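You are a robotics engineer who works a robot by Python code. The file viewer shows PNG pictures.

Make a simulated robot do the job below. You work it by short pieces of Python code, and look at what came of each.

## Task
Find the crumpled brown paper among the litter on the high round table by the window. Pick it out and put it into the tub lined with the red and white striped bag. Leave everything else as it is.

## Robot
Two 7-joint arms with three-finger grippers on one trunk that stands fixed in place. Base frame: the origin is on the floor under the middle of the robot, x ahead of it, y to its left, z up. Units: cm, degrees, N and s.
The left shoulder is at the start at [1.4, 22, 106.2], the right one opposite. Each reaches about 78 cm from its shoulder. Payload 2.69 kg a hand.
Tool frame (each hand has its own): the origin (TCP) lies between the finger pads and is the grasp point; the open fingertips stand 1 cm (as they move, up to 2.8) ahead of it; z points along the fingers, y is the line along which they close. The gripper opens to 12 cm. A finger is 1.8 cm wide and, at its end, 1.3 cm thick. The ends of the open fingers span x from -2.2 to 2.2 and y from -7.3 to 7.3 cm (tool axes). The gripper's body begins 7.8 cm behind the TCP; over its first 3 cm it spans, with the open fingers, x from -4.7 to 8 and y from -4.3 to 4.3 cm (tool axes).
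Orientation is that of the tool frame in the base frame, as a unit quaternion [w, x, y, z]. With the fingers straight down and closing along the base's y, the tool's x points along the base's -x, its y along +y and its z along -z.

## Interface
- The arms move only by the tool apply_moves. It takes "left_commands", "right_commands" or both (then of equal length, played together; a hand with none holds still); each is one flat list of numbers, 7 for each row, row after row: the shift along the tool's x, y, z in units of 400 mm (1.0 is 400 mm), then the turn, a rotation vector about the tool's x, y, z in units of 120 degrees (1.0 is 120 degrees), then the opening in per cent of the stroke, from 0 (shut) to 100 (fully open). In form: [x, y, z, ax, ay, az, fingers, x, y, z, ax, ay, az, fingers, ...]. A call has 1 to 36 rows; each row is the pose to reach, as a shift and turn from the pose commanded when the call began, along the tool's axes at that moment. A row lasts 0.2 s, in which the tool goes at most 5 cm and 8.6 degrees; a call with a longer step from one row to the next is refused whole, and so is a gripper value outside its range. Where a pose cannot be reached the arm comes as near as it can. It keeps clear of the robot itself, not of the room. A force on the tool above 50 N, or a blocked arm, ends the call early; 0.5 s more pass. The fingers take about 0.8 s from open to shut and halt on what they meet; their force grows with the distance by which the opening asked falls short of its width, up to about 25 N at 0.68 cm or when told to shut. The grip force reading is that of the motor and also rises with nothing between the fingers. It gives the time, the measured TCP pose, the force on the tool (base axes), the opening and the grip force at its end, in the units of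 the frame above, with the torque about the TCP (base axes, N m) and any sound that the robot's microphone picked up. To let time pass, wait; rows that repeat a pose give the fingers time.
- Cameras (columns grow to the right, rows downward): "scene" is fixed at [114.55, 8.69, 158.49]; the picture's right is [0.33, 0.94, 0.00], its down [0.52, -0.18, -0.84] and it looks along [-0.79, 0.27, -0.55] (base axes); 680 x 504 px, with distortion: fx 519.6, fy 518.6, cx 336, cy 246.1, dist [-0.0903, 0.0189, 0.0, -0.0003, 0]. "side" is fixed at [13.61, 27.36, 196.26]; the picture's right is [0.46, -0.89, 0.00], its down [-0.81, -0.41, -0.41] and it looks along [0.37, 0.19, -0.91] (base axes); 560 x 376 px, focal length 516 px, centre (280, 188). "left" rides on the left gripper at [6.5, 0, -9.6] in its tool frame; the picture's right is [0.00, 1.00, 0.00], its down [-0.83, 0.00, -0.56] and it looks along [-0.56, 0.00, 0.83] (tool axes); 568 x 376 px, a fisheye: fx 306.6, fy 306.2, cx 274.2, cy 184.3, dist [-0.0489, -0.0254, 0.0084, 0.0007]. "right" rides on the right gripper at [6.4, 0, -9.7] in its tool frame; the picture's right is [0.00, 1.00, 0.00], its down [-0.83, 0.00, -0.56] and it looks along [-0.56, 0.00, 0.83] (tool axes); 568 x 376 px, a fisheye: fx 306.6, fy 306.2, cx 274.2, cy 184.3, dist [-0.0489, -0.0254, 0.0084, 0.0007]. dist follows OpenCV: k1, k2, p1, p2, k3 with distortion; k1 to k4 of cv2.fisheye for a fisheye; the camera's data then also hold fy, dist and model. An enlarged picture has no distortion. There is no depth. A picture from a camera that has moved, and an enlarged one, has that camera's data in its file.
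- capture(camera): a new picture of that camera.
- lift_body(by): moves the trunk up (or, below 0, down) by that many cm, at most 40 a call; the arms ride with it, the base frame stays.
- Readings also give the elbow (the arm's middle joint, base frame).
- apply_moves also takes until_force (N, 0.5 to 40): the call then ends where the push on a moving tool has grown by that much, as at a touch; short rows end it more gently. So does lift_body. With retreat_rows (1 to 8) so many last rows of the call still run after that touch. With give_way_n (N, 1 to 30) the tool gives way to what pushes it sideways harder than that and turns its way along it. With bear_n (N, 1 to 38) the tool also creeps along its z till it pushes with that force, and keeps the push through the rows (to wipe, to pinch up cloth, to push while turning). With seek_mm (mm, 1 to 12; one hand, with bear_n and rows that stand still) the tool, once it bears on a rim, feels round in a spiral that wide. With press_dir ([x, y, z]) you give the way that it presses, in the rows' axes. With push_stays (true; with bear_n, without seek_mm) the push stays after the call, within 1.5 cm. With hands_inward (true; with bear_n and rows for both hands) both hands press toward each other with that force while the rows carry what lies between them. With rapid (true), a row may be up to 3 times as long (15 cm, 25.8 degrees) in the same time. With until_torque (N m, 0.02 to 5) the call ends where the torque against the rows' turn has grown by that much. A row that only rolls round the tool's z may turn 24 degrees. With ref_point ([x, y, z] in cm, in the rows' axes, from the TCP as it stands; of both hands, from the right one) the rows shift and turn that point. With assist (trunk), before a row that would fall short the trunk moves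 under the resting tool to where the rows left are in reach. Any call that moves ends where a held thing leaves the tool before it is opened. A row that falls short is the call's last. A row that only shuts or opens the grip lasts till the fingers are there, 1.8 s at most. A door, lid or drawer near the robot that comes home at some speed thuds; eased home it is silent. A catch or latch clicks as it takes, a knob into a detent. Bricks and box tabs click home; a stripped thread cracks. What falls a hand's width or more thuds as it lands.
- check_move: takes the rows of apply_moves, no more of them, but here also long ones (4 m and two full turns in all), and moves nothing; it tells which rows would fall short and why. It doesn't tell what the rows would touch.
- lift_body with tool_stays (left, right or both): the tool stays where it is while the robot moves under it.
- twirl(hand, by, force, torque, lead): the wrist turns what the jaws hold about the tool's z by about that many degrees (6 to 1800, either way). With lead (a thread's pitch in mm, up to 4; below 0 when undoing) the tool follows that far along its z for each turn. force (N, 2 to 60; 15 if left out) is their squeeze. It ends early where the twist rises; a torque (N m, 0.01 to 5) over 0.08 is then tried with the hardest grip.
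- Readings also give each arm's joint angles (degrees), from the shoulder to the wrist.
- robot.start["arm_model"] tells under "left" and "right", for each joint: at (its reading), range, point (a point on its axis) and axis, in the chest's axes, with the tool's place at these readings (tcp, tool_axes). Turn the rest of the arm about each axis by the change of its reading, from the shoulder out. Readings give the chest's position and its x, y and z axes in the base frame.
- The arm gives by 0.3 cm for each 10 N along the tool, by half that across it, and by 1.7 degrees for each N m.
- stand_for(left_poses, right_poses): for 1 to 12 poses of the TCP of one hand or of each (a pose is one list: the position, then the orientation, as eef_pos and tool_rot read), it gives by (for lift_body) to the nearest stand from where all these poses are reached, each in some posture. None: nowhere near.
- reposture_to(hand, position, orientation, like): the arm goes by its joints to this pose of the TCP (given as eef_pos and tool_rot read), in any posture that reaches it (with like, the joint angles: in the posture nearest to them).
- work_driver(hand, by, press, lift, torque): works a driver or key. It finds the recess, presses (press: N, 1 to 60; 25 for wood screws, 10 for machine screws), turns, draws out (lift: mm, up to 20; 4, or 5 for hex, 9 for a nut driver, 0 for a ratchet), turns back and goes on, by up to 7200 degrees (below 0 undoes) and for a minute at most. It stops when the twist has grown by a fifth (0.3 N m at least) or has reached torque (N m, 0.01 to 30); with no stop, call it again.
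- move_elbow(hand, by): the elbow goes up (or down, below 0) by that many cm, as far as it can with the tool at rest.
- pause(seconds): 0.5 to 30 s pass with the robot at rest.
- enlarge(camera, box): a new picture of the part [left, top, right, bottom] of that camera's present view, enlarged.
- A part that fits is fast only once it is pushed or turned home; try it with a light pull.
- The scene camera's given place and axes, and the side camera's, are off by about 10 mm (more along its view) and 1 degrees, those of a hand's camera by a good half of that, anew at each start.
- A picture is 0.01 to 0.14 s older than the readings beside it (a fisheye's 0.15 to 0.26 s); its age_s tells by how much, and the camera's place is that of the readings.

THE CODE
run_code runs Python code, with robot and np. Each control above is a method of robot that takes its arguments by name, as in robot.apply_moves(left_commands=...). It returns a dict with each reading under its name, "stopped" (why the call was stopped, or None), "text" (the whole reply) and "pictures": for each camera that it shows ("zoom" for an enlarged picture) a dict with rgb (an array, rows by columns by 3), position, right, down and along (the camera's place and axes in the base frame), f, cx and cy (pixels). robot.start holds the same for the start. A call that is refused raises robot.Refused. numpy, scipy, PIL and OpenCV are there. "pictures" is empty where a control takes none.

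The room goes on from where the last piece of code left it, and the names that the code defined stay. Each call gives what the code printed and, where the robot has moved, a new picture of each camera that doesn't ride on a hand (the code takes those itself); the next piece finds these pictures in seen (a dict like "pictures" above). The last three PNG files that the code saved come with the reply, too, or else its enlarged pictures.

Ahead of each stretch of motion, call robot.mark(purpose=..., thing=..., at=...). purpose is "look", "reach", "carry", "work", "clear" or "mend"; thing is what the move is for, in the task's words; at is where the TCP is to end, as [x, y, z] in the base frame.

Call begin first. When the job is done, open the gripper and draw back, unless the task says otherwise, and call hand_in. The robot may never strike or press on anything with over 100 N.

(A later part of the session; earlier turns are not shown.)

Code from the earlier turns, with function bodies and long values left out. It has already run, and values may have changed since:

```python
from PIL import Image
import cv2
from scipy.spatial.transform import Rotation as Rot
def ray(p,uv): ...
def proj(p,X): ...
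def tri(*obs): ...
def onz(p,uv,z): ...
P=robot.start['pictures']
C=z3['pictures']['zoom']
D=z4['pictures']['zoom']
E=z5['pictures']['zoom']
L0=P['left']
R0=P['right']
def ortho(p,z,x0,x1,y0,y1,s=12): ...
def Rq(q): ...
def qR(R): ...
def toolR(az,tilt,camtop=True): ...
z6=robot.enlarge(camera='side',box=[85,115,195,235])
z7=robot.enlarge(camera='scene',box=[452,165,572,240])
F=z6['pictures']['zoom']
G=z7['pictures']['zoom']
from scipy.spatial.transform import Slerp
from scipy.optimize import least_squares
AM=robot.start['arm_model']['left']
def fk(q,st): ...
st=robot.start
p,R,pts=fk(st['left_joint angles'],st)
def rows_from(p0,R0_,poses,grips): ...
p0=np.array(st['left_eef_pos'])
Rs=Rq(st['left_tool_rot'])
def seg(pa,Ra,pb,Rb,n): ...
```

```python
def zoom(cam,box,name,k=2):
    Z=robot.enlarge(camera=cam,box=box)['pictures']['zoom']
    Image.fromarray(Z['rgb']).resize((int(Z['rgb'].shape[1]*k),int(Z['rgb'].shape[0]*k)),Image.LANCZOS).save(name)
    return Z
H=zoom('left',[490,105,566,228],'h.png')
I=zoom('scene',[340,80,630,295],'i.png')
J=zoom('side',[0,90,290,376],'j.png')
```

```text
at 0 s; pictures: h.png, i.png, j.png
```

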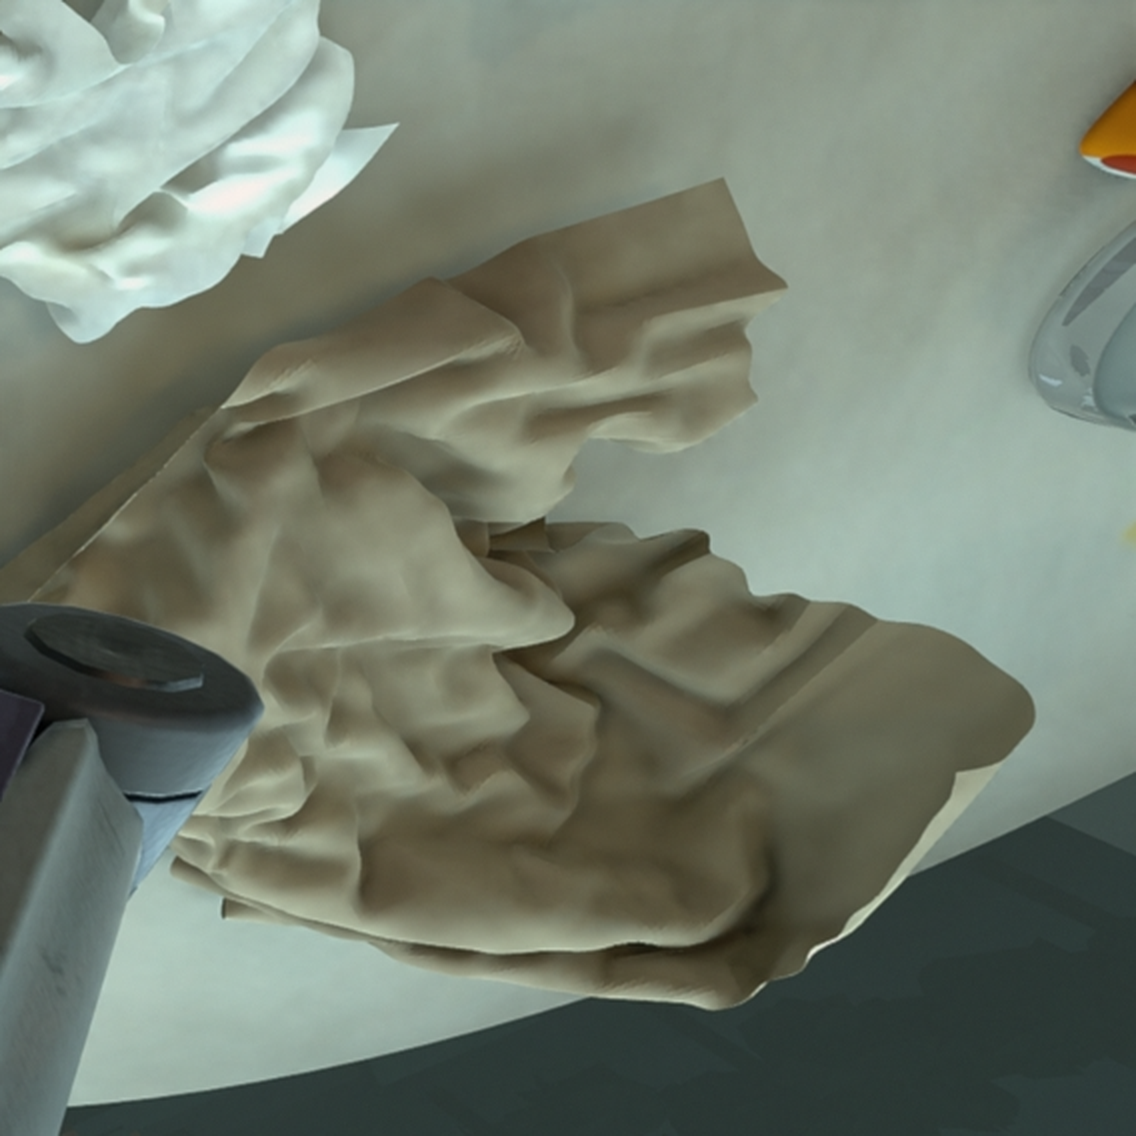

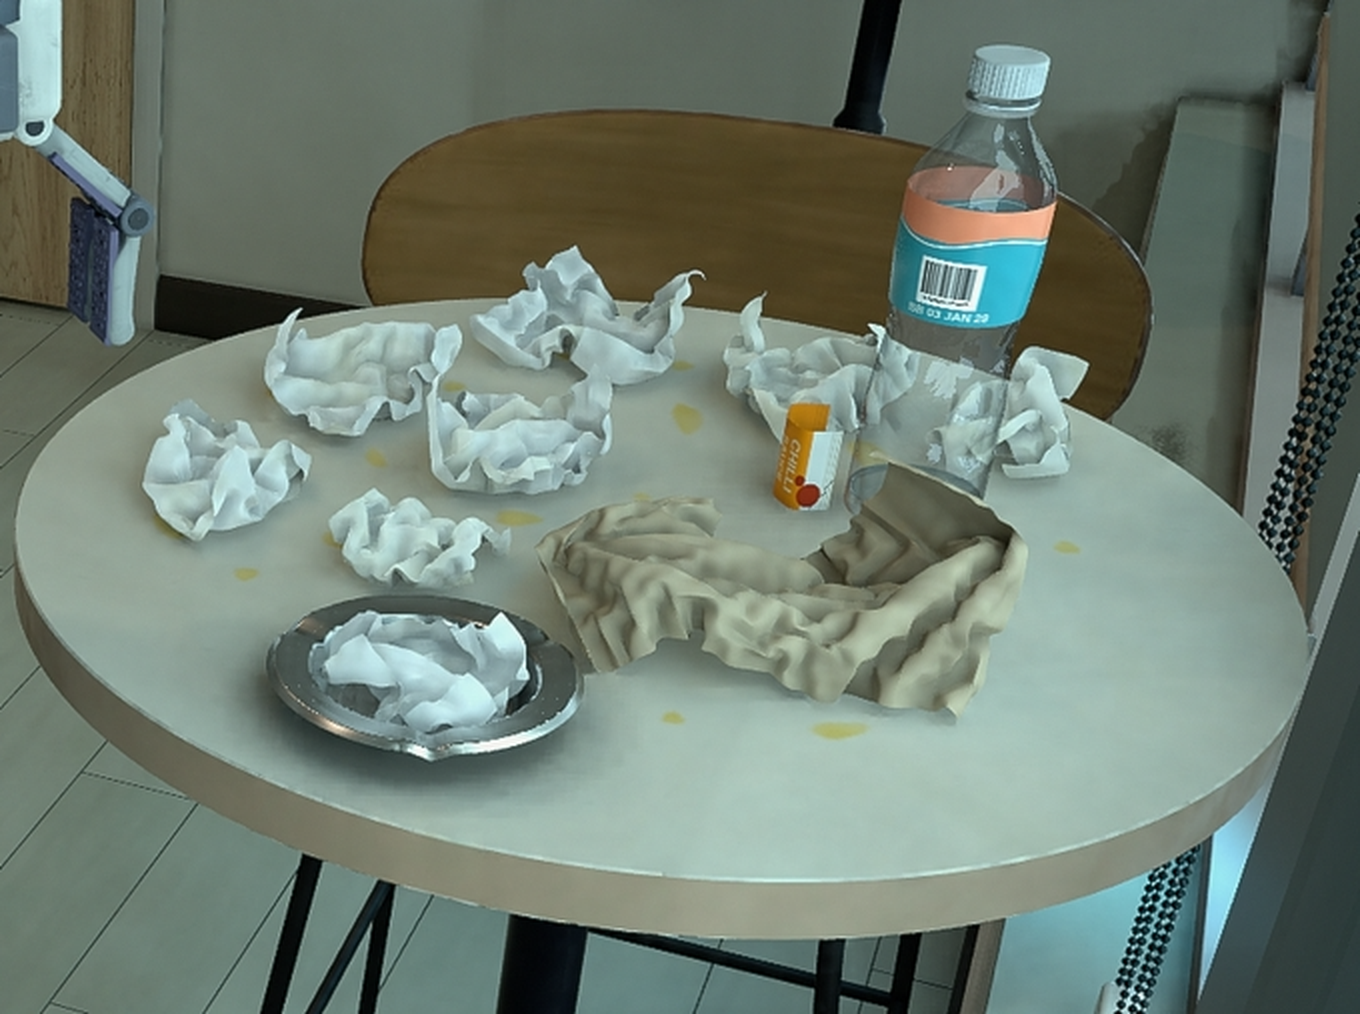

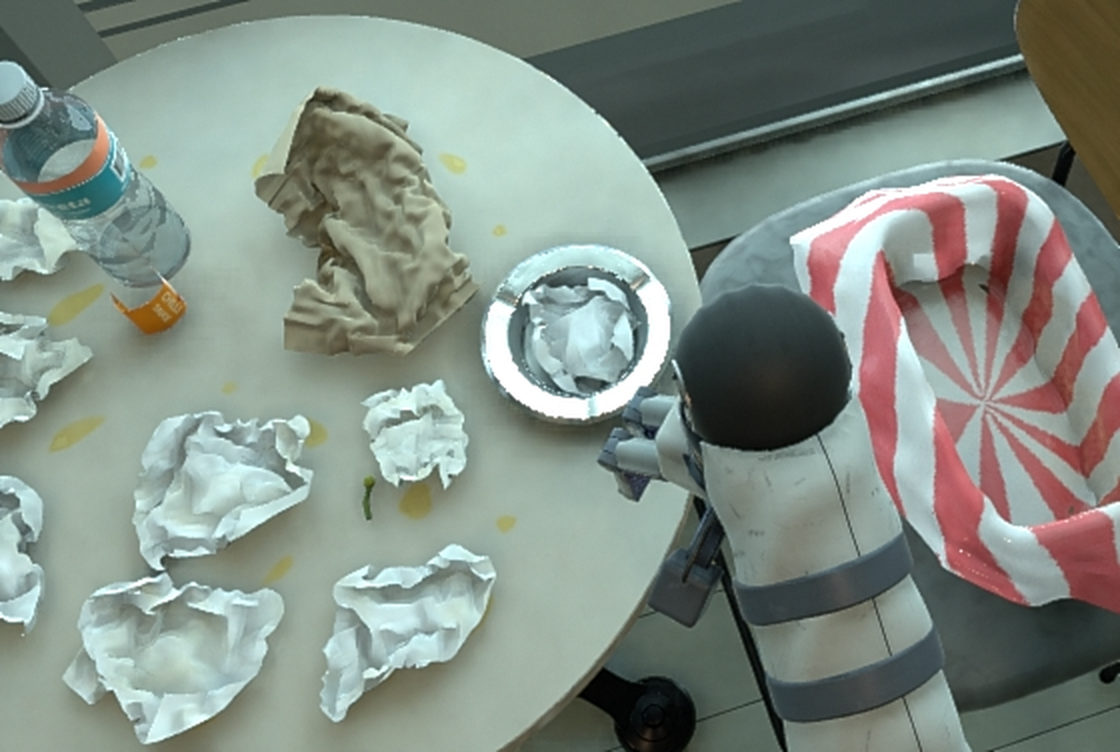

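```python
def h2(u,v): return (u/2-0.25,v/2-0.25)
# each observation: (camera group, picture, pixel)
OBS={
 't_spot1':[('side',F,h2(765,233)),('scene',G,h2(803,865))],
 't_spot2':[('side',F,h2(872,392)),('scene',G,h2(402,835))],
 't_spot3':[('side',F,h2(37,229)),('scene',I,h2(1067,547)),('left',E,(483,448))],
 't_spot4':[('side',J,h2(506,523)),('scene',I,h2(246,574)),('left',E,(239.5,356))],
 't_spot5':[('side',J,h2(278,570)),('scene',I,h2(376,458)),('left',E,(416,229))],
 't_spot6':[('side',J,h2(76,433)),('scene',I,h2(687,417))],
 't_spot7':[('side',J,h2(229,387)),('scene',G,h2(324,300)),('left',E,(446,347))],
 'cornerB':[('side',F,h2(657,137)),('scene',G,h2(1090,843))],
 'flap':[('side',F,h2(360,255)),('scene',G,h2(878,202)),('left',H,h2(956,772))],
 'lobe1':[('side',F,h2(360,675)),('scene',G,h2(425,297)),('left',H,h2(723,178))],
 'lobe2':[('side',F,h2(360,600)),('scene',G,h2(497,305)),('left',H,h2(788,287))],
 'lobe3':[('side',F,h2(385,530)),('scene',G,h2(520,345)),('left',H,h2(758,402))],
 'far1':[('side',F,h2(365,401)),('scene',G,h2(758,415)),('left',H,h2(708,533))],
 'tub':[('scene',C,(339,418)),('side',D,(257,184)),('left',L0,(236,170)),('right',R0,(360,182))],
}
GR=['scene','side','left','right'];SIG={'scene':(1.0,1.0),'side':(1.0,1.0),'left':(.55,.55),'right':(.55,.55)}
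def adj(p,v):
    M=np.stack([p['right'],p['down'],p['along']],1)
    M2=M@Rot.from_rotvec(np.radians(v[3:])).as_matrix()
    q=dict(p);q['position']=p['position']+M@v[:3];q['right'],q['down'],q['along']=M2.T
    return q
def bundle(OBS):
    names=list(OBS);X0=np.array([tri(*[(p,uv) for _,p,uv in OBS[n]])[0] for n in names])
    def res(x):
        cv={g:x[6*i:6*i+6] for i,g in enumerate(GR)};zt=x[24];X=x[25:].reshape(-1,3);r=[]
        for g in GR:r+=list(cv[g][:3]/SIG[g][0])+list(cv[g][3:]/SIG[g][1])
        for n,Xi in zip(names,X):
            for g,p,uv in OBS[n]:
                o,d=ray(adj(p,cv[g]),uv);r+=list(np.cross(Xi-o,d)/(0.25 if n=='tub' else 0.1))
            if n.startswith('t_'):r.append((Xi[2]-zt)/0.05)
        return np.array(r)
    s=least_squares(res,np.r_[np.zeros(24),106,X0.ravel()],loss='soft_l1')
    cov=np.linalg.inv(s.jac.T@s.jac)
    cv={g:s.x[6*i:6*i+6] for i,g in enumerate(GR)}
    print('table z',s.x[24].round(2),'+-',np.sqrt(cov[24,24]).round(2),{g:v.round(2) for g,v in cv.items()})
    for n in names:print(n,tri(*[(adj(p,cv[g]),uv) for g,p,uv in OBS[n]]))
    return cv,s.x[24]
CV,ZT=bundle(OBS)
Fa,Ga,Ha,Ia,Ja=adj(F,CV['side']),adj(G,CV['scene']),adj(H,CV['left']),adj(I,CV['scene']),adj(J,CV['side'])
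for n,o in {'ridge_tip':[(Fa,h2(452,365)),(Ha,h2(574,620))],'notch':[(Fa,h2(445,432)),(Ha,h2(548,522))],'lobe4':[(Fa,h2(445,490)),(Ha,h2(572,485))],
 'edge1':[(Fa,h2(757,387)),(Ga,h2(470,667))],'edge2':[(Fa,h2(690,210)),(Ga,h2(900,800))],'edge3':[(Fa,h2(800,465)),(Ga,h2(360,660))],'cA':[(Fa,h2(828,525)),(Ga,h2(225,722))],'tip':[(Fa,h2(660,645)),(Ha,h2(222,410))],'tip2':[(Fa,h2(515,640)),(Ha,h2(520,338)),(Ga,h2(220,332))],
 'cap':[(Ja,h2(5,82)),(Ia,h2(1012,55))],'ashpaper':[(Ja,h2(525,295)),(Ia,h2(502,612))],'white':[(Ja,h2(305,420)),(Ia,h2(437,375))]}.items():
    print(n,tri(*o))
```

```text
table z 106.08 +- 0.76 {'scene': array([-0.32,  0.71, -0.01,  0.33, -0.45,  0.71]), 'side': array([-0.22, -0.4 ,  2.2 ,  0.17,  0.05,  0.04]), 'left': array([-0.28,  0.09, -0.45, -0.04,  0.29,  0.13]), 'right': array([ 0.23, -0.08, -0.06,  0.11,  0.37, -0.03])}
t_spot1 (array([ 47.96,  68.46, 106.09]), [0.01, 0.01])
t_spot2 (array([ 44.74,  62.62, 106.12]), [0.05, 0.05])
t_spot3 (array([ 37.86,  88.6 , 106.08]), [0.05, 0.05, 0.04])
t_spot4 (array([ 26.73,  51.2 , 106.14]), [0.04, 0.06, 0.06])
t_spot5 (array([ 17.36,  62.78, 106.02]), [0.03, 0.05, 0.02])
t_spot6 (array([ 18.78,  80.27, 106.06]), [0.01, 0.01])
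t_spot7 (array([ 26.08,  72.94, 106.08]), [0.09, 0.08, 0.06])
cornerB (array([ 49.28,  73.25, 106.25]), [0.02, 0.02])
flap (array([ 39.25,  74.77, 113.7 ]), [0.05, 0.04, 0.03])
lobe1 (array([ 30.13,  71.25, 107.5 ]), [0.67, 1.11, 0.47])
lobe2 (array([ 31.83,  72.03, 108.42]), [0.57, 0.6, 0.09])
lobe3 (array([ 33.72,  71.89, 108.97]), [0.14, 0.2, 0.3])
far1 (array([ 36.98,  74.99, 108.22]), [0.03, 0.04, 0.06])
tub (array([62.35, 25.76, 70.74]), [0.12, 0.05, 0.07, 0.05])
ridge_tip (array([ 39.05,  73.35, 108.36]), [0.07, 0.07])
notch (array([ 37.4 ,  72.98, 107.03]), [0.14, 0.14])
lobe4 (array([ 35.8 ,  71.34, 108.09]), [0.09, 0.09])
edge1 (array([ 42.72,  65.03, 107.91]), [0.06, 0.06])
edge2 (array([ 47.4 ,  70.73, 106.6 ]), [0.01, 0.01])
edge3 (array([ 41.45,  63.16, 107.56]), [0.4, 0.4])
cA (array([ 40.43,  61.61, 106.18]), [0.08, 0.08])
tip (array([ 34.39,  63.21, 107.94]), [0.11, 0.11])
tip2 (array([ 32.36,  66.19, 109.46]), [0.11, 0.04, 0.12])
cap (array([ 32.45,  83.85, 128.27]), [0.05, 0.05])
ashpaper (array([ 40.02,  56.9 , 109.92]), [0.22, 0.22])
white (array([ 25.09,  62.35, 114.17]), [1.06, 1.06])
at 0 s; pictures: none, as the robot has not moved
```

```python
def graspR(az,tilt,roll):
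    a=np.radians(az);u=np.array([np.cos(a),np.sin(a),0])
    R=Rot.from_rotvec(-u*np.radians(roll))*toolR(az,tilt)
    return R
print(graspR(55,35,4).as_matrix().round(3))
for az in (54,57,60):
  for t in (31,34,37):
   for roll in (0,4):
    Rg=graspR(az,t,roll);g=np.array([40.0,69.5,109.0]);h=g+np.array([-2.3,-3.2,8.0])
    poses=seg(p0,Rs,h,Rg,20)+seg(h,Rg,g+[-.3,-.4,2.5],Rg,3)+[(g,Rg)]
    r=robot.check_move(left_commands=rows_from(p0,Rs,poses,[100]*24))
    print(az,t,roll,r['text'][:150])
```

```text
[[ 0.437  0.817  0.376]
 [ 0.694 -0.572  0.437]
 [ 0.572  0.07  -0.817]]
54 31 0 every row is in reach
54 31 4 every row is in reach
54 34 0 every row is in reach
54 34 4 left hand would fall short: row 20 (row 20: joint 1, 7 at its end (1 is at the shoulder); short by 0.3 cm and 2.0 degrees; another posture of the arm 
54 37 0 left hand would fall short: row 20 (row 20: joint 1, 7 at its end (1 is at the shoulder); short by 0.4 cm and 2.0 degrees; another posture of the arm 
54 37 4 left hand would fall short: row 20, 21 (row 20: joint 1, 7 at its end (1 is at the shoulder); short by 1.0 cm and 5.0 degrees; another posture of the 
57 31 0 every row is in reach
57 31 4 every row is in reach
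57 34 0 every row is in reach
57 34 4 every row is in reach
57 37 0 every row is in reach
57 37 4 every row is in reach
60 31 0 every row is in reach
60 31 4 every row is in reach
60 34 0 every row is in reach
60 34 4 every row is in reach
60 37 0 every row is in reach
60 37 4 every row is in reach
at 0 s; pictures: scene, side
```

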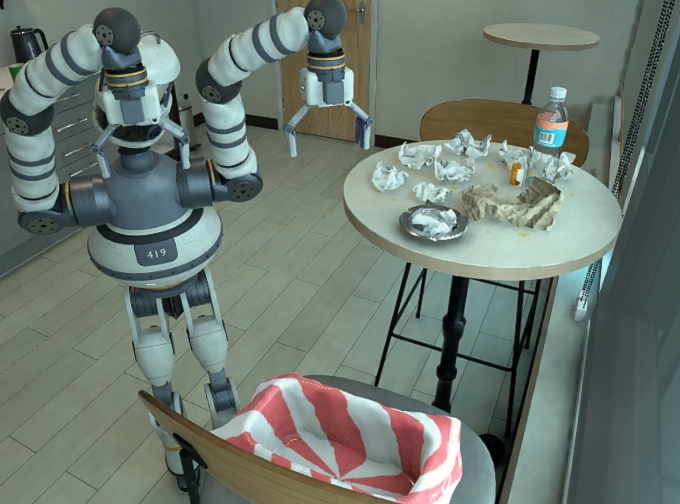

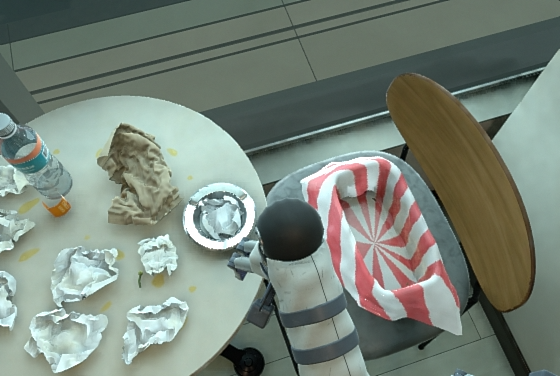

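```python
lo,hi=np.array(AM['range']).T
def ik(p,R,q0,st,w=0.003):
    def f(q):
        pp,RR,_=fk(q,st)
        return np.r_[pp-p,np.degrees((RR*R.inv()).as_rotvec())*0.3,(q-q0)*w]
    s=least_squares(f,np.clip(q0,lo+.01,hi-.01),bounds=(lo,hi));return s.x,np.linalg.norm(s.fun[:6])
Rg=graspR(55.5,31,3);g=np.array([40.0,69.5,109.0]);h=g+np.array([-2.0,-2.8,7.5])
def ease(n):
    s=np.arange(1,n+1)/n;return 0.55*(3*s**2-2*s**3)+0.45*s
def bez(Ps,s):
    Ps=[np.array(p,float) for p in Ps]
    while len(Ps)>1:Ps=[a+(b-a)*s for a,b in zip(Ps[:-1],Ps[1:])]
    return Ps[0]
sl=Slerp([0,1],Rot.concatenate([Rs,Rg]))
poses=[(bez([p0,[33,50,123],h+[-1.5,-3.5,4.5],h],s),sl(s)) for s in ease(21)]
q=np.array(st['left_joint angles'])
for p,R in poses+[(g,Rg)]:
    q,e=ik(p,R,q,st);pts=fk(q,st)[2]
    tips=[p+R.apply([0,y,1]) for y in(-7.3,7.3)]
    print(p.round(1),q.round(0),round(e,2),'elbow',pts[3].round(0),'tips',tips[0].round(0),tips[1].round(0))
rows=rows_from(p0,Rs,poses,[100]*21)
print(robot.check_move(left_commands=rows+rows_from(p0,Rs,seg(h,Rg,g,Rg,3),[100]*3))['text'])
print(max(np.degrees((a[1].inv()*b[1]).magnitude()) for a,b in zip(poses[:-1],poses[1:])))
```

```text
[ 31.2  36.3 123.3] [ 169.   -9.  -59.   61.   25. -112.  -49.] 0.0 elbow [ 14.  20. 133.] tips [ 31.  29. 122.] [ 32.  44. 122.]
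[ 31.4  37.7 123.3] [ 169.   -7.  -59.   59.   23. -112.  -53.] 0.0 elbow [ 14.  21. 132.] tips [ 30.  30. 122.] [ 32.  45. 123.]
[ 31.6  39.3 123.2] [ 168.   -5.  -58.   56.   21. -111.  -58.] 0.0 elbow [ 14.  22. 132.] tips [ 30.  32. 122.] [ 33.  47. 123.]
[ 31.9  41.2 123.1] [ 167.   -2.  -58.   53.   19. -110.  -64.] 0.0 elbow [ 15.  23. 132.] tips [ 30.  34. 122.] [ 34.  48. 123.]
[ 32.3  43.2 123. ] [ 166.    0.  -57.   50.   17. -109.  -70.] 0.0 elbow [ 15.  25. 132.] tips [ 29.  37. 121.] [ 35.  50. 123.]
[ 32.6  45.3 122.8] [ 165.    3.  -56.   47.   14. -108.  -76.] 0.0 elbow [ 16.  26. 131.] tips [ 29.  39. 121.] [ 36.  52. 123.]
[ 33.1  47.6 122.6] [ 164.    6.  -56.   44.   12. -106.  -83.] 0.0 elbow [ 16.  28. 131.] tips [ 29.  42. 121.] [ 37.  54. 123.]
[ 33.5  49.8 122.3] [ 163.    9.  -55.   40.   10. -105.  -91.] 0.0 elbow [ 16.  29. 130.] tips [ 29.  45. 120.] [ 38.  55. 123.]
[ 34.  52. 122.] [ 162.   12.  -54.   37.    9. -103.  -98.] 0.0 elbow [ 17.  30. 130.] tips [ 28.  48. 120.] [ 40.  57. 122.]
[ 34.5  54.1 121.7] [ 161.   15.  -53.   35.    7. -101. -106.] 0.0 elbow [ 17.  32. 129.] tips [ 28.  51. 119.] [ 41.  58. 122.]
[ 34.9  56.2 121.3] [ 160.   17.  -53.   33.    6.  -98. -113.] 0.0 elbow [ 17.  33. 129.] tips [ 28.  54. 119.] [ 42.  59. 122.]
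[ 35.4  58.1 120.8] [ 160.   19.  -52.   31.    5.  -95. -121.] 0.0 elbow [ 17.  34. 128.] tips [ 29.  56. 119.] [ 42.  60. 121.]
[ 35.8  59.8 120.3] [ 160.   21.  -51.   30.    4.  -92. -129.] 0.0 elbow [ 17.  35. 128.] tips [ 29.  59. 118.] [ 43.  61. 121.]
[ 36.3  61.3 119.8] [ 160.   23.  -50.   30.    3.  -89. -136.] 0.0 elbow [ 17.  35. 127.] tips [ 29.  62. 118.] [ 44.  62. 120.]
[ 36.6  62.7 119.3] [ 160.   24.  -48.   31.    2.  -86. -143.] 0.0 elbow [ 16.  36. 127.] tips [ 30.  64. 117.] [ 44.  62. 120.]
[ 37.   63.8 118.8] [ 160.   26.  -47.   32.    2.  -83. -150.] 0.0 elbow [ 16.  37. 127.] tips [ 30.  66. 117.] [ 44.  63. 119.]
[ 37.3  64.7 118.2] [ 161.   27.  -46.   33.    1.  -80. -156.] 0.0 elbow [ 16.  37. 127.] tips [ 31.  67. 116.] [ 44.  63. 118.]
[ 37.5  65.5 117.7] [ 162.   28.  -45.   35.    1.  -77. -162.] 0.0 elbow [ 15.  37. 127.] tips [ 31.  69. 116.] [ 44.  63. 118.]
[ 37.7  66.  117.2] [ 163.   28.  -44.   36.    0.  -75. -167.] 0.0 elbow [ 15.  38. 127.] tips [ 32.  70. 116.] [ 44.  63. 117.]
[ 37.9  66.4 116.8] [ 163.   29.  -43.   37.   -0.  -73. -171.] 0.0 elbow [ 15.  38. 127.] tips [ 32.  71. 115.] [ 44.  63. 116.]
[ 38.   66.7 116.5] [ 165.   31.  -38.   38.   -7.  -71. -172.] 0.0 elbow [ 14.  39. 127.] tips [ 32.  71. 115.] [ 44.  63. 116.]
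[ 40.   69.5 109. ] [ 160.   36.  -36.   42.   -7.  -61. -172.] 0.0 elbow [ 15.  40. 124.] tips [ 34.  74. 108.] [ 46.  66. 109.]
every row is in reach
7.632814951664991
at 0 s; pictures: scene, side
```

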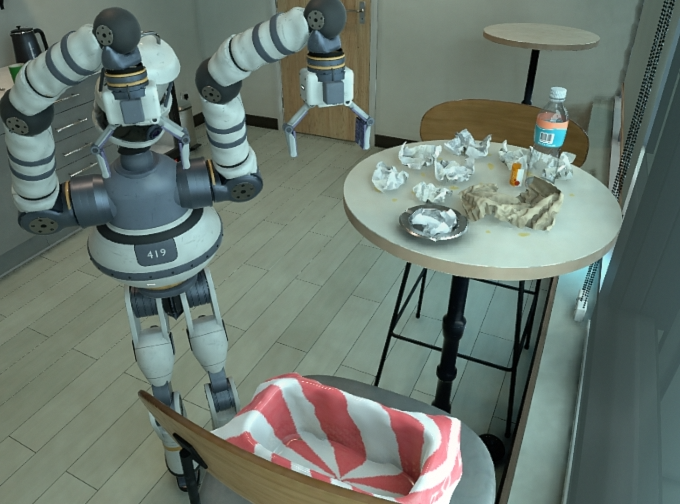

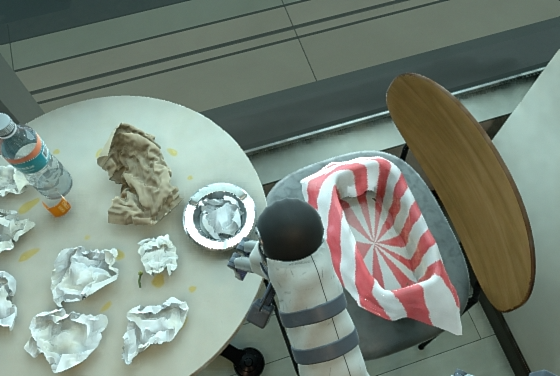

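```python
robot.mark(purpose='reach',thing='crumpled brown paper',at=[float(v) for v in g])
r=robot.apply_moves(left_commands=rows)
print(r['text'])
pc,Rc=h.copy(),Rg
robot.pause(seconds=0.5) if False else None
L1=robot.capture(camera='left')['pictures']['left']
print({k:v for k,v in L1.items() if k!='rgb'})
Image.fromarray(L1['rgb']).resize((1136,752),Image.LANCZOS).save('l1.png')
S1=zoom('scene',[420,100,600,250],'s1.png')
T1=zoom('side',[30,90,230,250],'t1.png')
```

```text
time_s: 4.7
left_eef_pos: [37.87, 66.68, 116.43]
left_tool_rot: [-0.101, 0.85, 0.456, 0.244]
left_force: [0.6, -0.7, -0.8]
left_moment: [0.02, -0.02, -0.01]
left_grip_width: 12.0
left_grasp_force: 0.1
left_joint angles: [164.5, 30.1, -41.5, 38.4, -2.4, -71.4, -173.7]
left_elbow: [14.3, 38.31, 126.7]
right_eef_pos: [27.97, 3.2, 123.46]
right_tool_rot: [0.0, 0.0, 1.0, 0.001]
right_force: [0.0, 0.0, -0.2]
right_moment: [0.01, -0.03, 0.01]
right_grip_width: 12.02
right_grasp_force: 0.1
right_joint angles: [166.3, -7.0, 69.2, 47.0, -23.4, -115.1, 57.4]
right_elbow: [14.2, -15.92, 131.56]
left joints allow a turn about the tool's z of: [0.0, -360.0]
trunk travel left (down, up): [-42.4, 1.4]
chest position: [-0.58, 0.04, 106.6]
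chest axes: [[0.9801, 0.0, -0.1983], [0.0, 1.0, 0.0], [0.1983, 0.0, 0.9801]]
{'position': array([ 37.78,  67.46, 127.93]), 'right': array([ 0.8217, -0.5677,  0.0492]), 'down': array([-0.5698, -0.8199,  0.0548]), 'along': array([ 0.0091, -0.0731, -0.9973]), 'f': 306.6, 'cx': 274.2, 'cy': 184.3, 'fy': 306.2, 'dist': array([-0.0489, -0.0254,  0.0084,  0.0007]), 'model': 'fisheye', 'age_s': 0.197}
at 5 s; pictures: scene, side, l1.png, s1.png, t1.png
```

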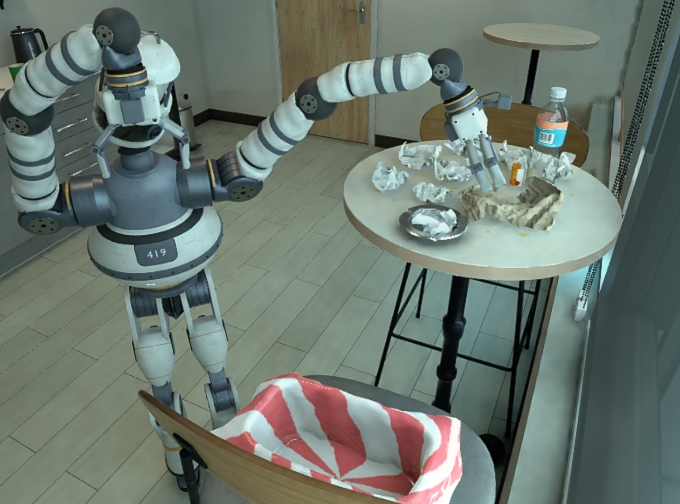

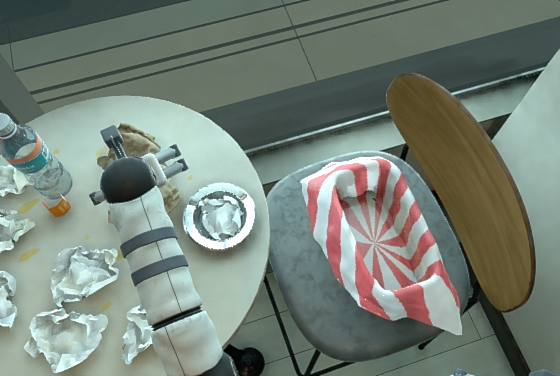

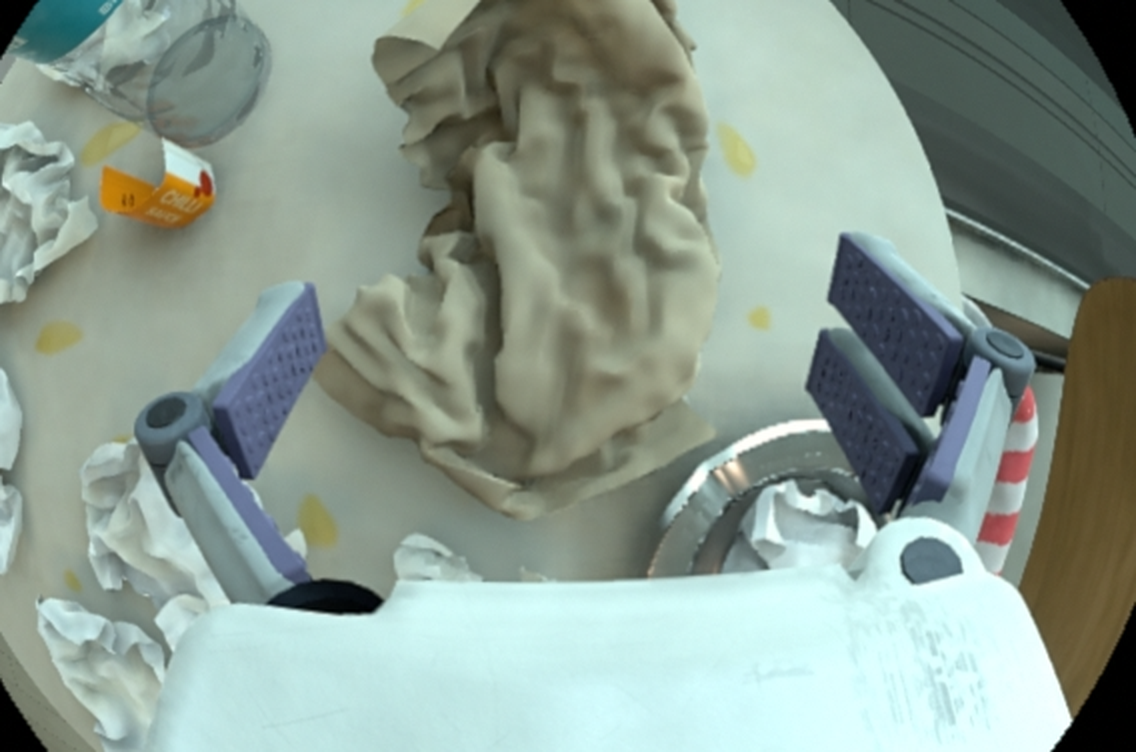

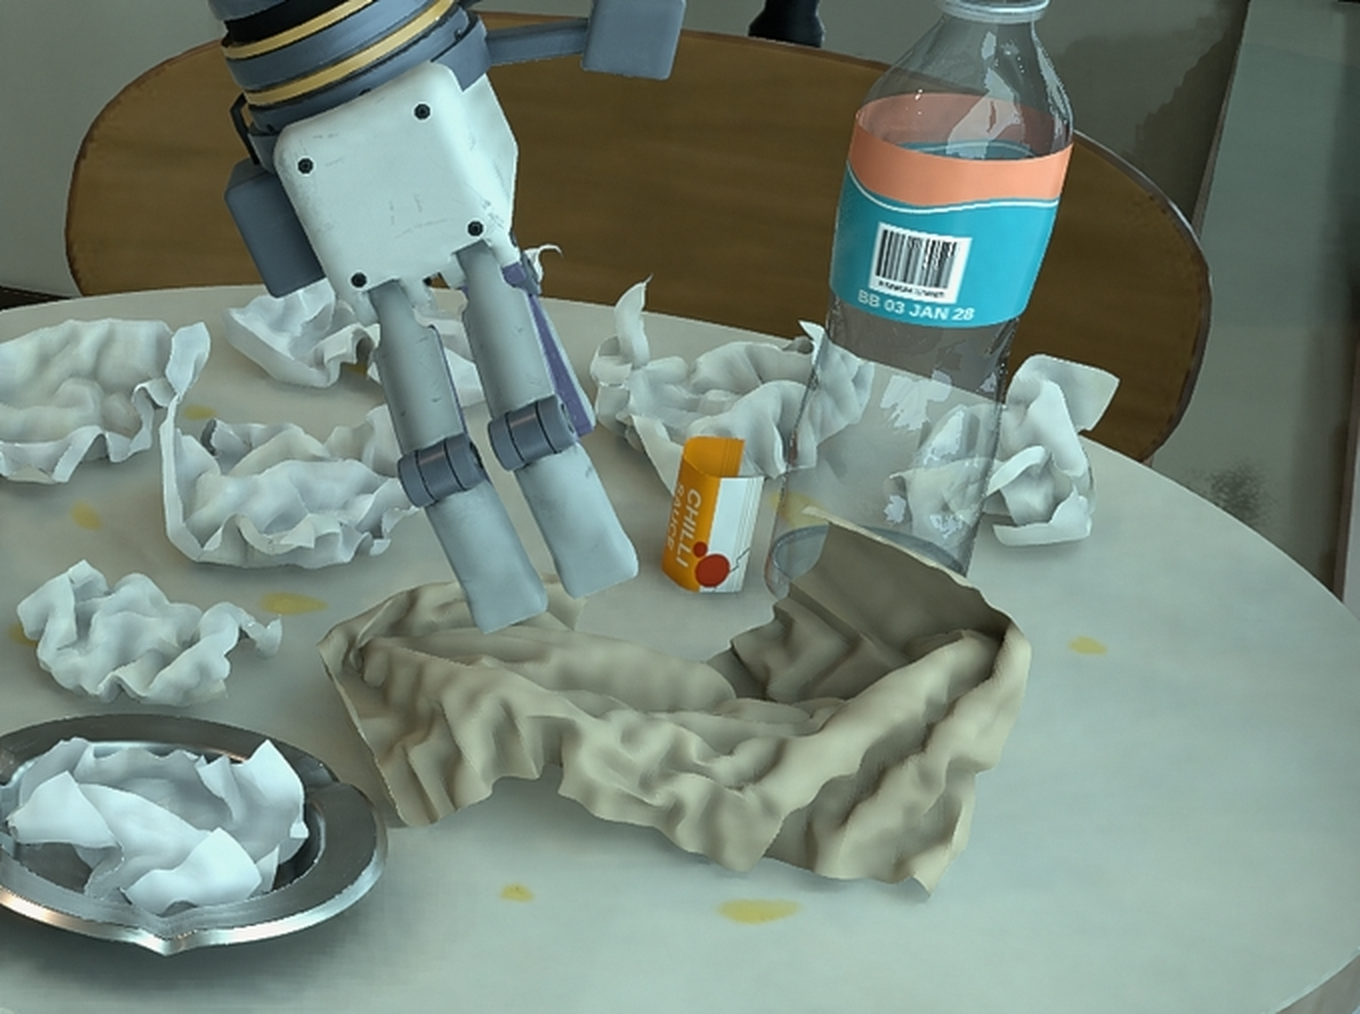

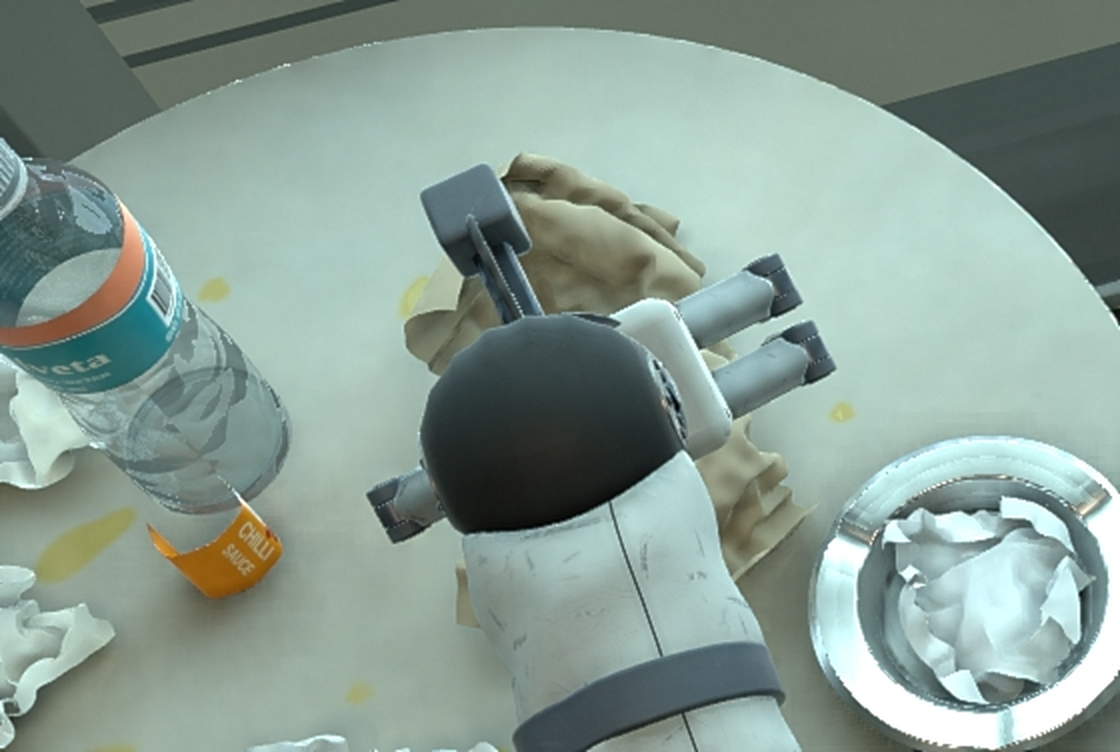

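```python
pm=np.array(r['left_eef_pos']);Rm=Rq(r['left_tool_rot'])
OBS['t_spot1'].append(('left',L1,h2(736,151)))
OBS['t_spot2'].append(('left',L1,h2(759,318)))
OBS['t_spot6'].append(('left',L1,h2(58,337)))
OBS['flap'].append(('left',L1,h2(439,49)))
OBS['far1'].append(('left',L1,h2(400,147)))
OBS['tip2']=[('side',F,h2(515,640)),('left',H,h2(520,338)),('scene',G,h2(220,332)),('left',L1,h2(422,442))]
OBS['cornerB'].append(('left',L1,h2(696,47)))
for k in('lobe1','lobe2','lobe3'):OBS.pop(k,None)
KN=[('scene',S1,h2(486,636),(-2.2,7.3,1)),('scene',S1,h2(641,574),(2.2,7.3,1)),
 ('left',L1,h2(314,283),(.9,-6,1)),('left',L1,h2(327,348),(-.9,-6,1)),('left',L1,h2(841,233),(2.2,6,1)),('left',L1,h2(828,298),(.4,6,1)),('left',L1,h2(821,329),(-.4,6,1)),('left',L1,h2(806,386),(-2.2,6,1))]
def bundle2(OBS):
    names=list(OBS);X0=np.array([tri(*[(p,uv) for _,p,uv in OBS[n]])[0] for n in names])
    def res(x):
        cv={g:x[6*i:6*i+6] for i,g in enumerate(GR)};zt=x[24];X=x[25:].reshape(-1,3);r=[]
        for g in GR:r+=list(cv[g][:3]/SIG[g][0]/np.array([1,1,1.7]))+list(cv[g][3:]/SIG[g][1])
        for n,Xi in zip(names,X):
            for g,p,uv in OBS[n]:
                o,d=ray(adj(p,cv[g]),uv);r+=list(np.cross(Xi-o,d)/(0.25 if n=='tub' else 0.1))
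            if n.startswith('t_'):r.append((Xi[2]-zt)/0.05)
        for g,p,uv,T in KN:
            o,d=ray(adj(p,cv[g]),uv);r+=list(np.cross(pm+Rm.apply(T)-o,d)/0.15)
        return np.array(r)
    s=least_squares(res,np.r_[np.zeros(24),106,X0.ravel()],loss='soft_l1')
    cov=np.linalg.inv(s.jac.T@s.jac)
    cv={g:s.x[6*i:6*i+6] for i,g in enumerate(GR)}
    print('table z',s.x[24].round(2),'+-',np.sqrt(cov[24,24]).round(2),{g:v.round(2) for g,v in cv.items()})
    for n in names:print(n,tri(*[(adj(p,cv[g]),uv) for g,p,uv in OBS[n]]))
    print((s.fun[-3*len(KN):]*0.15).reshape(-1,3).round(2))
    return cv,s.x[24]
CV,ZT=bundle2(OBS)
Fa,Ga,Ha,L1a=adj(F,CV['side']),adj(G,CV['scene']),adj(H,CV['left']),adj(L1,CV['left'])
K1=zoom('left',[140,0,400,270],'k1.png')
```

```text
table z 106.86 +- 0.13 {'scene': array([-0.42,  0.11, -1.74,  0.28, -0.54,  0.69]), 'side': array([ 0.11, -0.21,  0.6 ,  0.53,  0.04,  0.04]), 'left': array([-0.79,  0.7 , -1.3 , -0.09,  0.45,  0.08]), 'right': array([ 0.14,  0.13, -0.11, -0.17,  0.2 ,  0.05])}
t_spot1 (array([ 48.18,  68.53, 106.86]), [0.05, 0.02, 0.05])
t_spot2 (array([ 44.93,  62.6 , 106.89]), [0.02, 0.02, 0.02])
t_spot3 (array([ 37.97,  88.82, 106.88]), [0.03, 0.04, 0.04])
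t_spot4 (array([ 26.74,  50.99, 106.91]), [0.07, 0.01, 0.07])
t_spot5 (array([ 17.27,  62.67, 106.78]), [0.01, 0.02, 0.02])
t_spot6 (array([ 18.71,  80.34, 106.84]), [0.02, 0.04, 0.02])
t_spot7 (array([ 26.08,  72.97, 106.85]), [0.07, 0.04, 0.07])
cornerB (array([ 49.56,  73.24, 107.1 ]), [0.07, 0.08, 0.09])
flap (array([ 39.37,  74.84, 114.56]), [0.02, 0.01, 0.02, 0.02])
far1 (array([ 37.12,  75.07, 109.02]), [0.02, 0.07, 0.07, 0.06])
tub (array([62.83, 25.39, 71.19]), [0.08, 0.09, 0.09, 0.04])
tip2 (array([ 32.4 ,  66.23, 110.22]), [0.06, 0.02, 0.11, 0.1])
[[-0.08 -0.1   0.  ]
 [-0.   -0.04 -0.05]
 [-0.03  0.04  0.02]
 [ 0.    0.03  0.  ]
 [-0.07 -0.01 -0.04]
 [-0.02 -0.08  0.01]
 [-0.06 -0.04 -0.01]
 [-0.02 -0.08  0.02]]
at 5 s; pictures: k1.png
```

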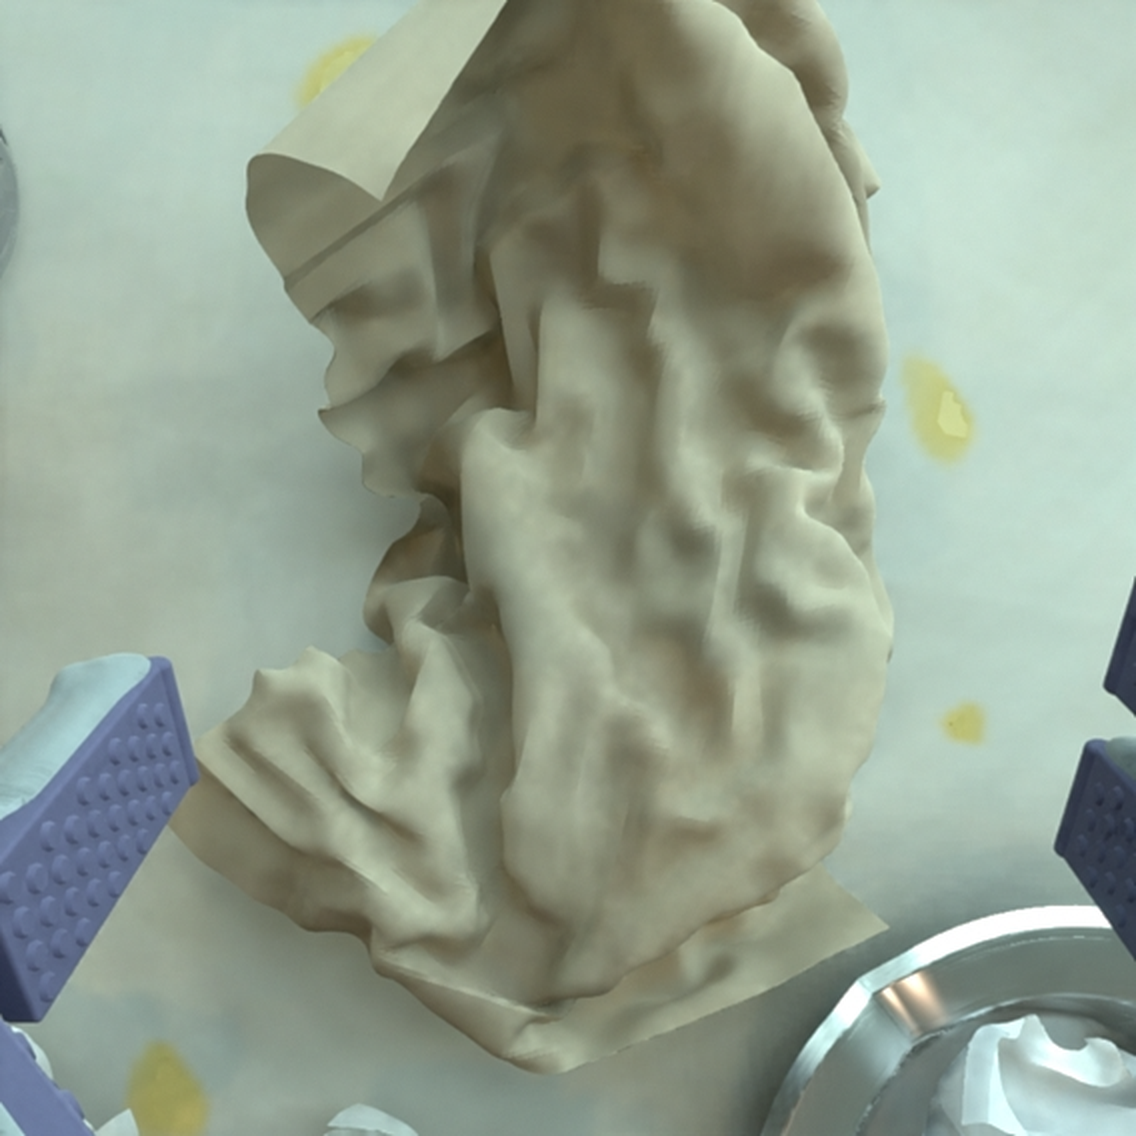

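```python
K1a=adj(K1,CV['left'])
a=np.radians(55.5);U=np.array([np.cos(a),np.sin(a),0]);V=np.array([np.sin(a),-np.cos(a),0])
O=np.array([40,69.5,ZT])
def uvh(X):d=np.array(X)-O;return np.round([d@U,d@V,d[2]],2)
for n,o in {'far1':[(K1a,h2(318,412)),(Fa,h2(365,401)),(Ga,h2(758,415))],
 'n1':[(K1a,h2(366,488)),(Fa,h2(408,428)),(Ga,h2(712,450))],
 'notch':[(K1a,h2(420,498)),(Fa,h2(447,430)),(Ha,h2(548,522))],
 'n2':[(K1a,h2(364,610)),(Fa,h2(439,500))],
 'n3':[(K1a,h2(390,643)),(Fa,h2(455,526))],
 'l1':[(K1a,h2(312,647)),(Fa,h2(412,508)),(Ha,h2(680,452))],
 'l2':[(K1a,h2(257,670)),(Fa,h2(384,530)),(Ha,h2(758,402))],
 'l3':[(K1a,h2(197,743)),(Fa,h2(360,600)),(Ha,h2(788,287))],
 'ridge':[(K1a,h2(478,415)),(Fa,h2(458,360)),(Ha,h2(574,620))],
 'e1':[(K1a,h2(890,658)),(Fa,h2(757,387)),(Ga,h2(470,667))],
 'e2':[(K1a,h2(884,403)),(Fa,h2(692,238)),(Ga,h2(790,798))],
 'cA':[(K1a,h2(888,927)),(Fa,h2(828,525)),(Ga,h2(225,722))]}.items():
    X,e=tri(*o);print(n,X,uvh(X),e)
for uv in [(885,350),(865,450),(875,550),(893,630),(880,730),(850,800)]:print(uv,uvh(onz(K1a,h2(*uv),ZT+1.5)))
def overlay(cam,g,Rg,name,w=6,tz=1):
    im=cv2.resize(cam['rgb'],None,fx=2,fy=2)
    for (x0,x1,s) in[(-.9,.9,-1),(-2.2,-.4,1),(.4,2.2,1)]:
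      for zz,col in((tz,(255,0,0)),(tz-2,(0,0,255))):
        Q=np.array([g+Rg.apply([x,s*y,zz]) for x,y in[(x0,w),(x1,w),(x1,w+1.3),(x0,w+1.3)]])
        cv2.polylines(im,[(proj(cam,Q)*2).astype(np.int32)],True,col,2)
        if zz==tz:print([uvh(q).tolist() for q in Q[:2]])
    Image.fromarray(im).save(name)
g=O+U*0.0+V*(-0.2)+[0,0,2.7]
print(g);overlay(K1a,g,Rg,'ov.png')
```

```text
far1 [ 37.09  75.05 109.07] [ 2.93 -5.54  2.21] [0.02, 0.02, 0.04]
n1 [ 37.13  73.76 108.52] [ 1.89 -4.78  1.66] [0.23, 0.09, 0.32]
notch [ 37.66  73.04 107.75] [ 1.59 -3.93  0.89] [0.17, 0.1, 0.26]
n2 [ 35.61  71.7  108.14] [-0.67 -4.86  1.28] [0.01, 0.01]
n3 [ 35.48  71.15 107.18] [-1.2  -4.66  0.32] [0.16, 0.16]
l1 [ 34.63  71.25 110.12] [-1.6  -5.42  3.26] [0.08, 0.06, 0.14]
l2 [ 33.57  71.42 110.45] [-2.06 -6.39  3.59] [0.02, 0.03, 0.04]
l3 [ 31.65  71.15 109.73] [-3.37 -7.82  2.87] [0.1, 0.07, 0.07]
ridge [ 39.38  73.33 109.17] [ 2.81 -2.68  2.31] [0.18, 0.08, 0.26]
e1 [ 43.2   64.91 108.93] [-1.97  5.24  2.07] [0.44, 0.37, 0.15]
e2 [ 46.79  69.48 107.54] [3.83 5.61 0.68] [0.28, 0.55, 0.39]
cA [ 40.79  60.84 107.68] [-6.69  5.56  0.82] [0.75, 0.58, 0.62]
(885, 350) [4.54 5.62 1.5 ]
(865, 450) [2.55 5.23 1.5 ]
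(875, 550) [0.56 5.46 1.5 ]
(893, 630) [-1.05  5.85  1.5 ]
(880, 730) [-3.1   5.61  1.5 ]
(850, 800) [-4.52  5.    1.5 ]
[ 39.83517476  69.61328125 109.55994058]
[[-0.26, -6.12, 1.07], [1.29, -6.17, 1.99]]
[[-1.37, 5.9, 1.03], [0.17, 5.85, 1.95]]
[[0.86, 5.83, 2.36], [2.4, 5.78, 3.29]]
at 5 s; pictures: ov.png
```

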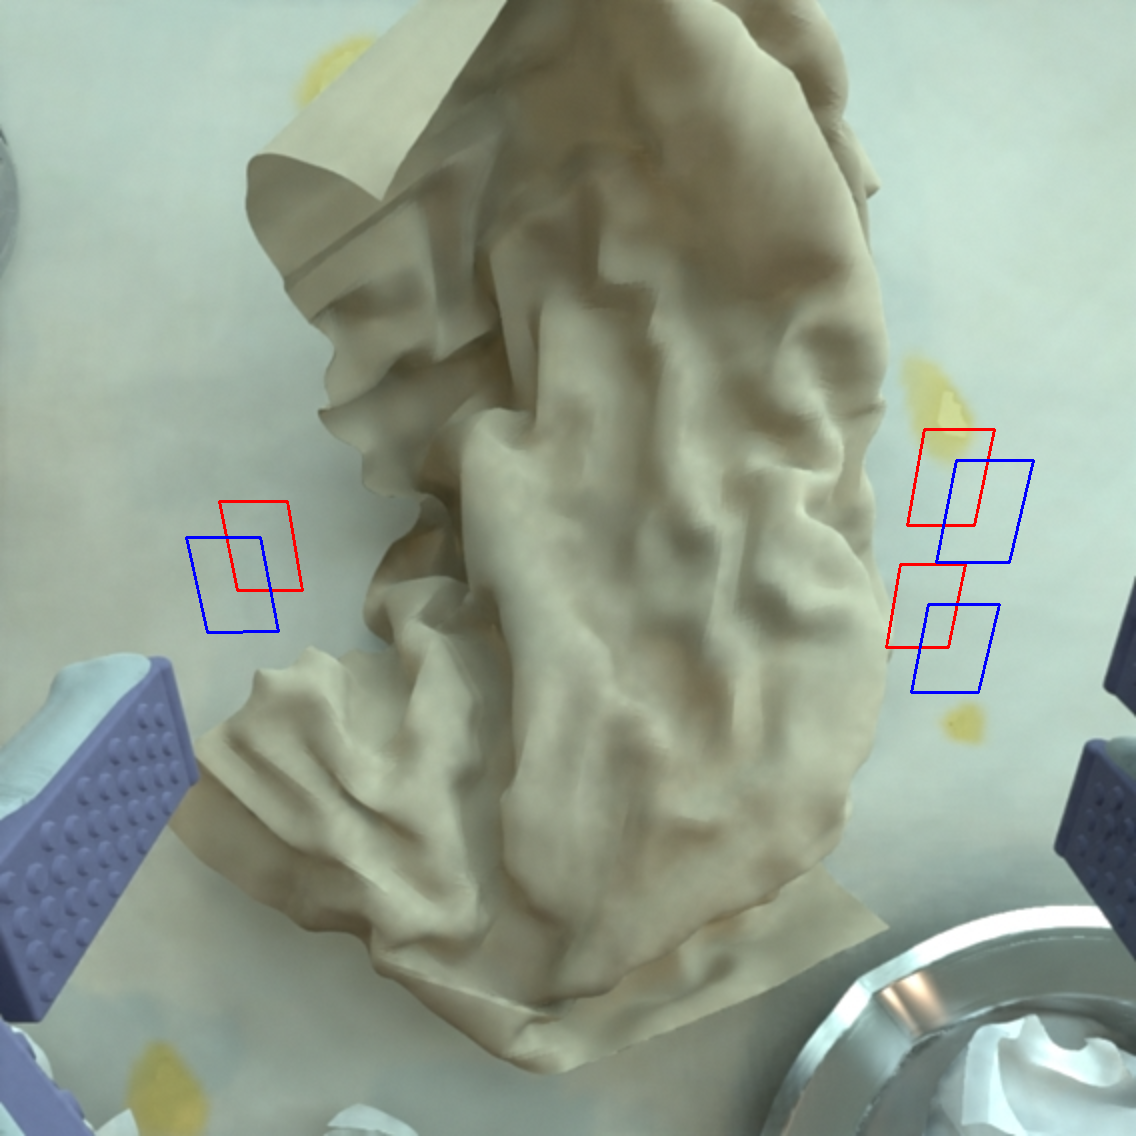

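```python
g=O+U*0.5+V*0.45+[0,0,2.6]
poses=[(bez([pc,pc+U*2.2+V*.4+[0,0,-2.0],g+[0,0,3.2],g],s),Rg) for s in ease(8)]
print([uvh(p).tolist() for p,_ in poses])
rows=rows_from(pc,Rc,poses,[100]*8)
print(robot.check_move(left_commands=rows)['text'])
robot.mark(purpose='reach',thing='crumpled brown paper',at=[float(v) for v in g])
r=robot.apply_moves(left_commands=rows,until_force=5)
print(g,r['text'])
pc=g.copy()
L2=robot.capture(camera='left')['pictures']['left']
Image.fromarray(L2['rgb']).resize((1136,752),Image.LANCZOS).save('l1.png')
S2=zoom('scene',[440,140,590,250],'s1.png')
```

```text
[[-2.92, 0.03, 9.16], [-2.19, 0.14, 8.46], [-1.39, 0.25, 7.58], [-0.65, 0.34, 6.57], [-0.06, 0.4, 5.47], [0.3, 0.44, 4.36], [0.47, 0.45, 3.34], [0.5, 0.45, 2.6]]
every row is in reach
[ 40.6540599   69.65718029 109.45994058] time_s: 8.4
left_eef_pos: [40.44, 69.58, 109.44]
left_tool_rot: [-0.102, 0.849, 0.457, 0.245]
left_force: [-0.2, -0.1, -0.6]
left_moment: [-0.02, 0.0, 0.0]
left_grip_width: 12.0
left_grasp_force: 0.1
left_joint angles: [156.6, 35.6, -37.3, 37.6, -2.5, -63.5, -173.2]
left_elbow: [15.99, 40.23, 123.47]
right_eef_pos: [27.94, 3.2, 123.48]
right_tool_rot: [0.0, 0.0, 1.0, 0.001]
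right_force: [-0.3, 0.8, -0.5]
right_moment: [0.0, 0.01, 0.01]
right_grip_width: 12.02
right_grasp_force: 0.1
right_joint angles: [166.3, -7.1, 69.2, 47.0, -23.4, -115.1, 57.4]
right_elbow: [14.2, -15.92, 131.56]
left joints allow a turn about the tool's z of: [0.0, -360.0]
trunk travel left (down, up): [-42.4, 1.4]
chest position: [-0.6, 0.04, 106.6]
chest axes: [[0.9802, 0.0, -0.198], [0.0, 1.0, 0.0], [0.198, 0.0, 0.9802]]
at 8 s; pictures: scene, side, l1.png, s1.png
```

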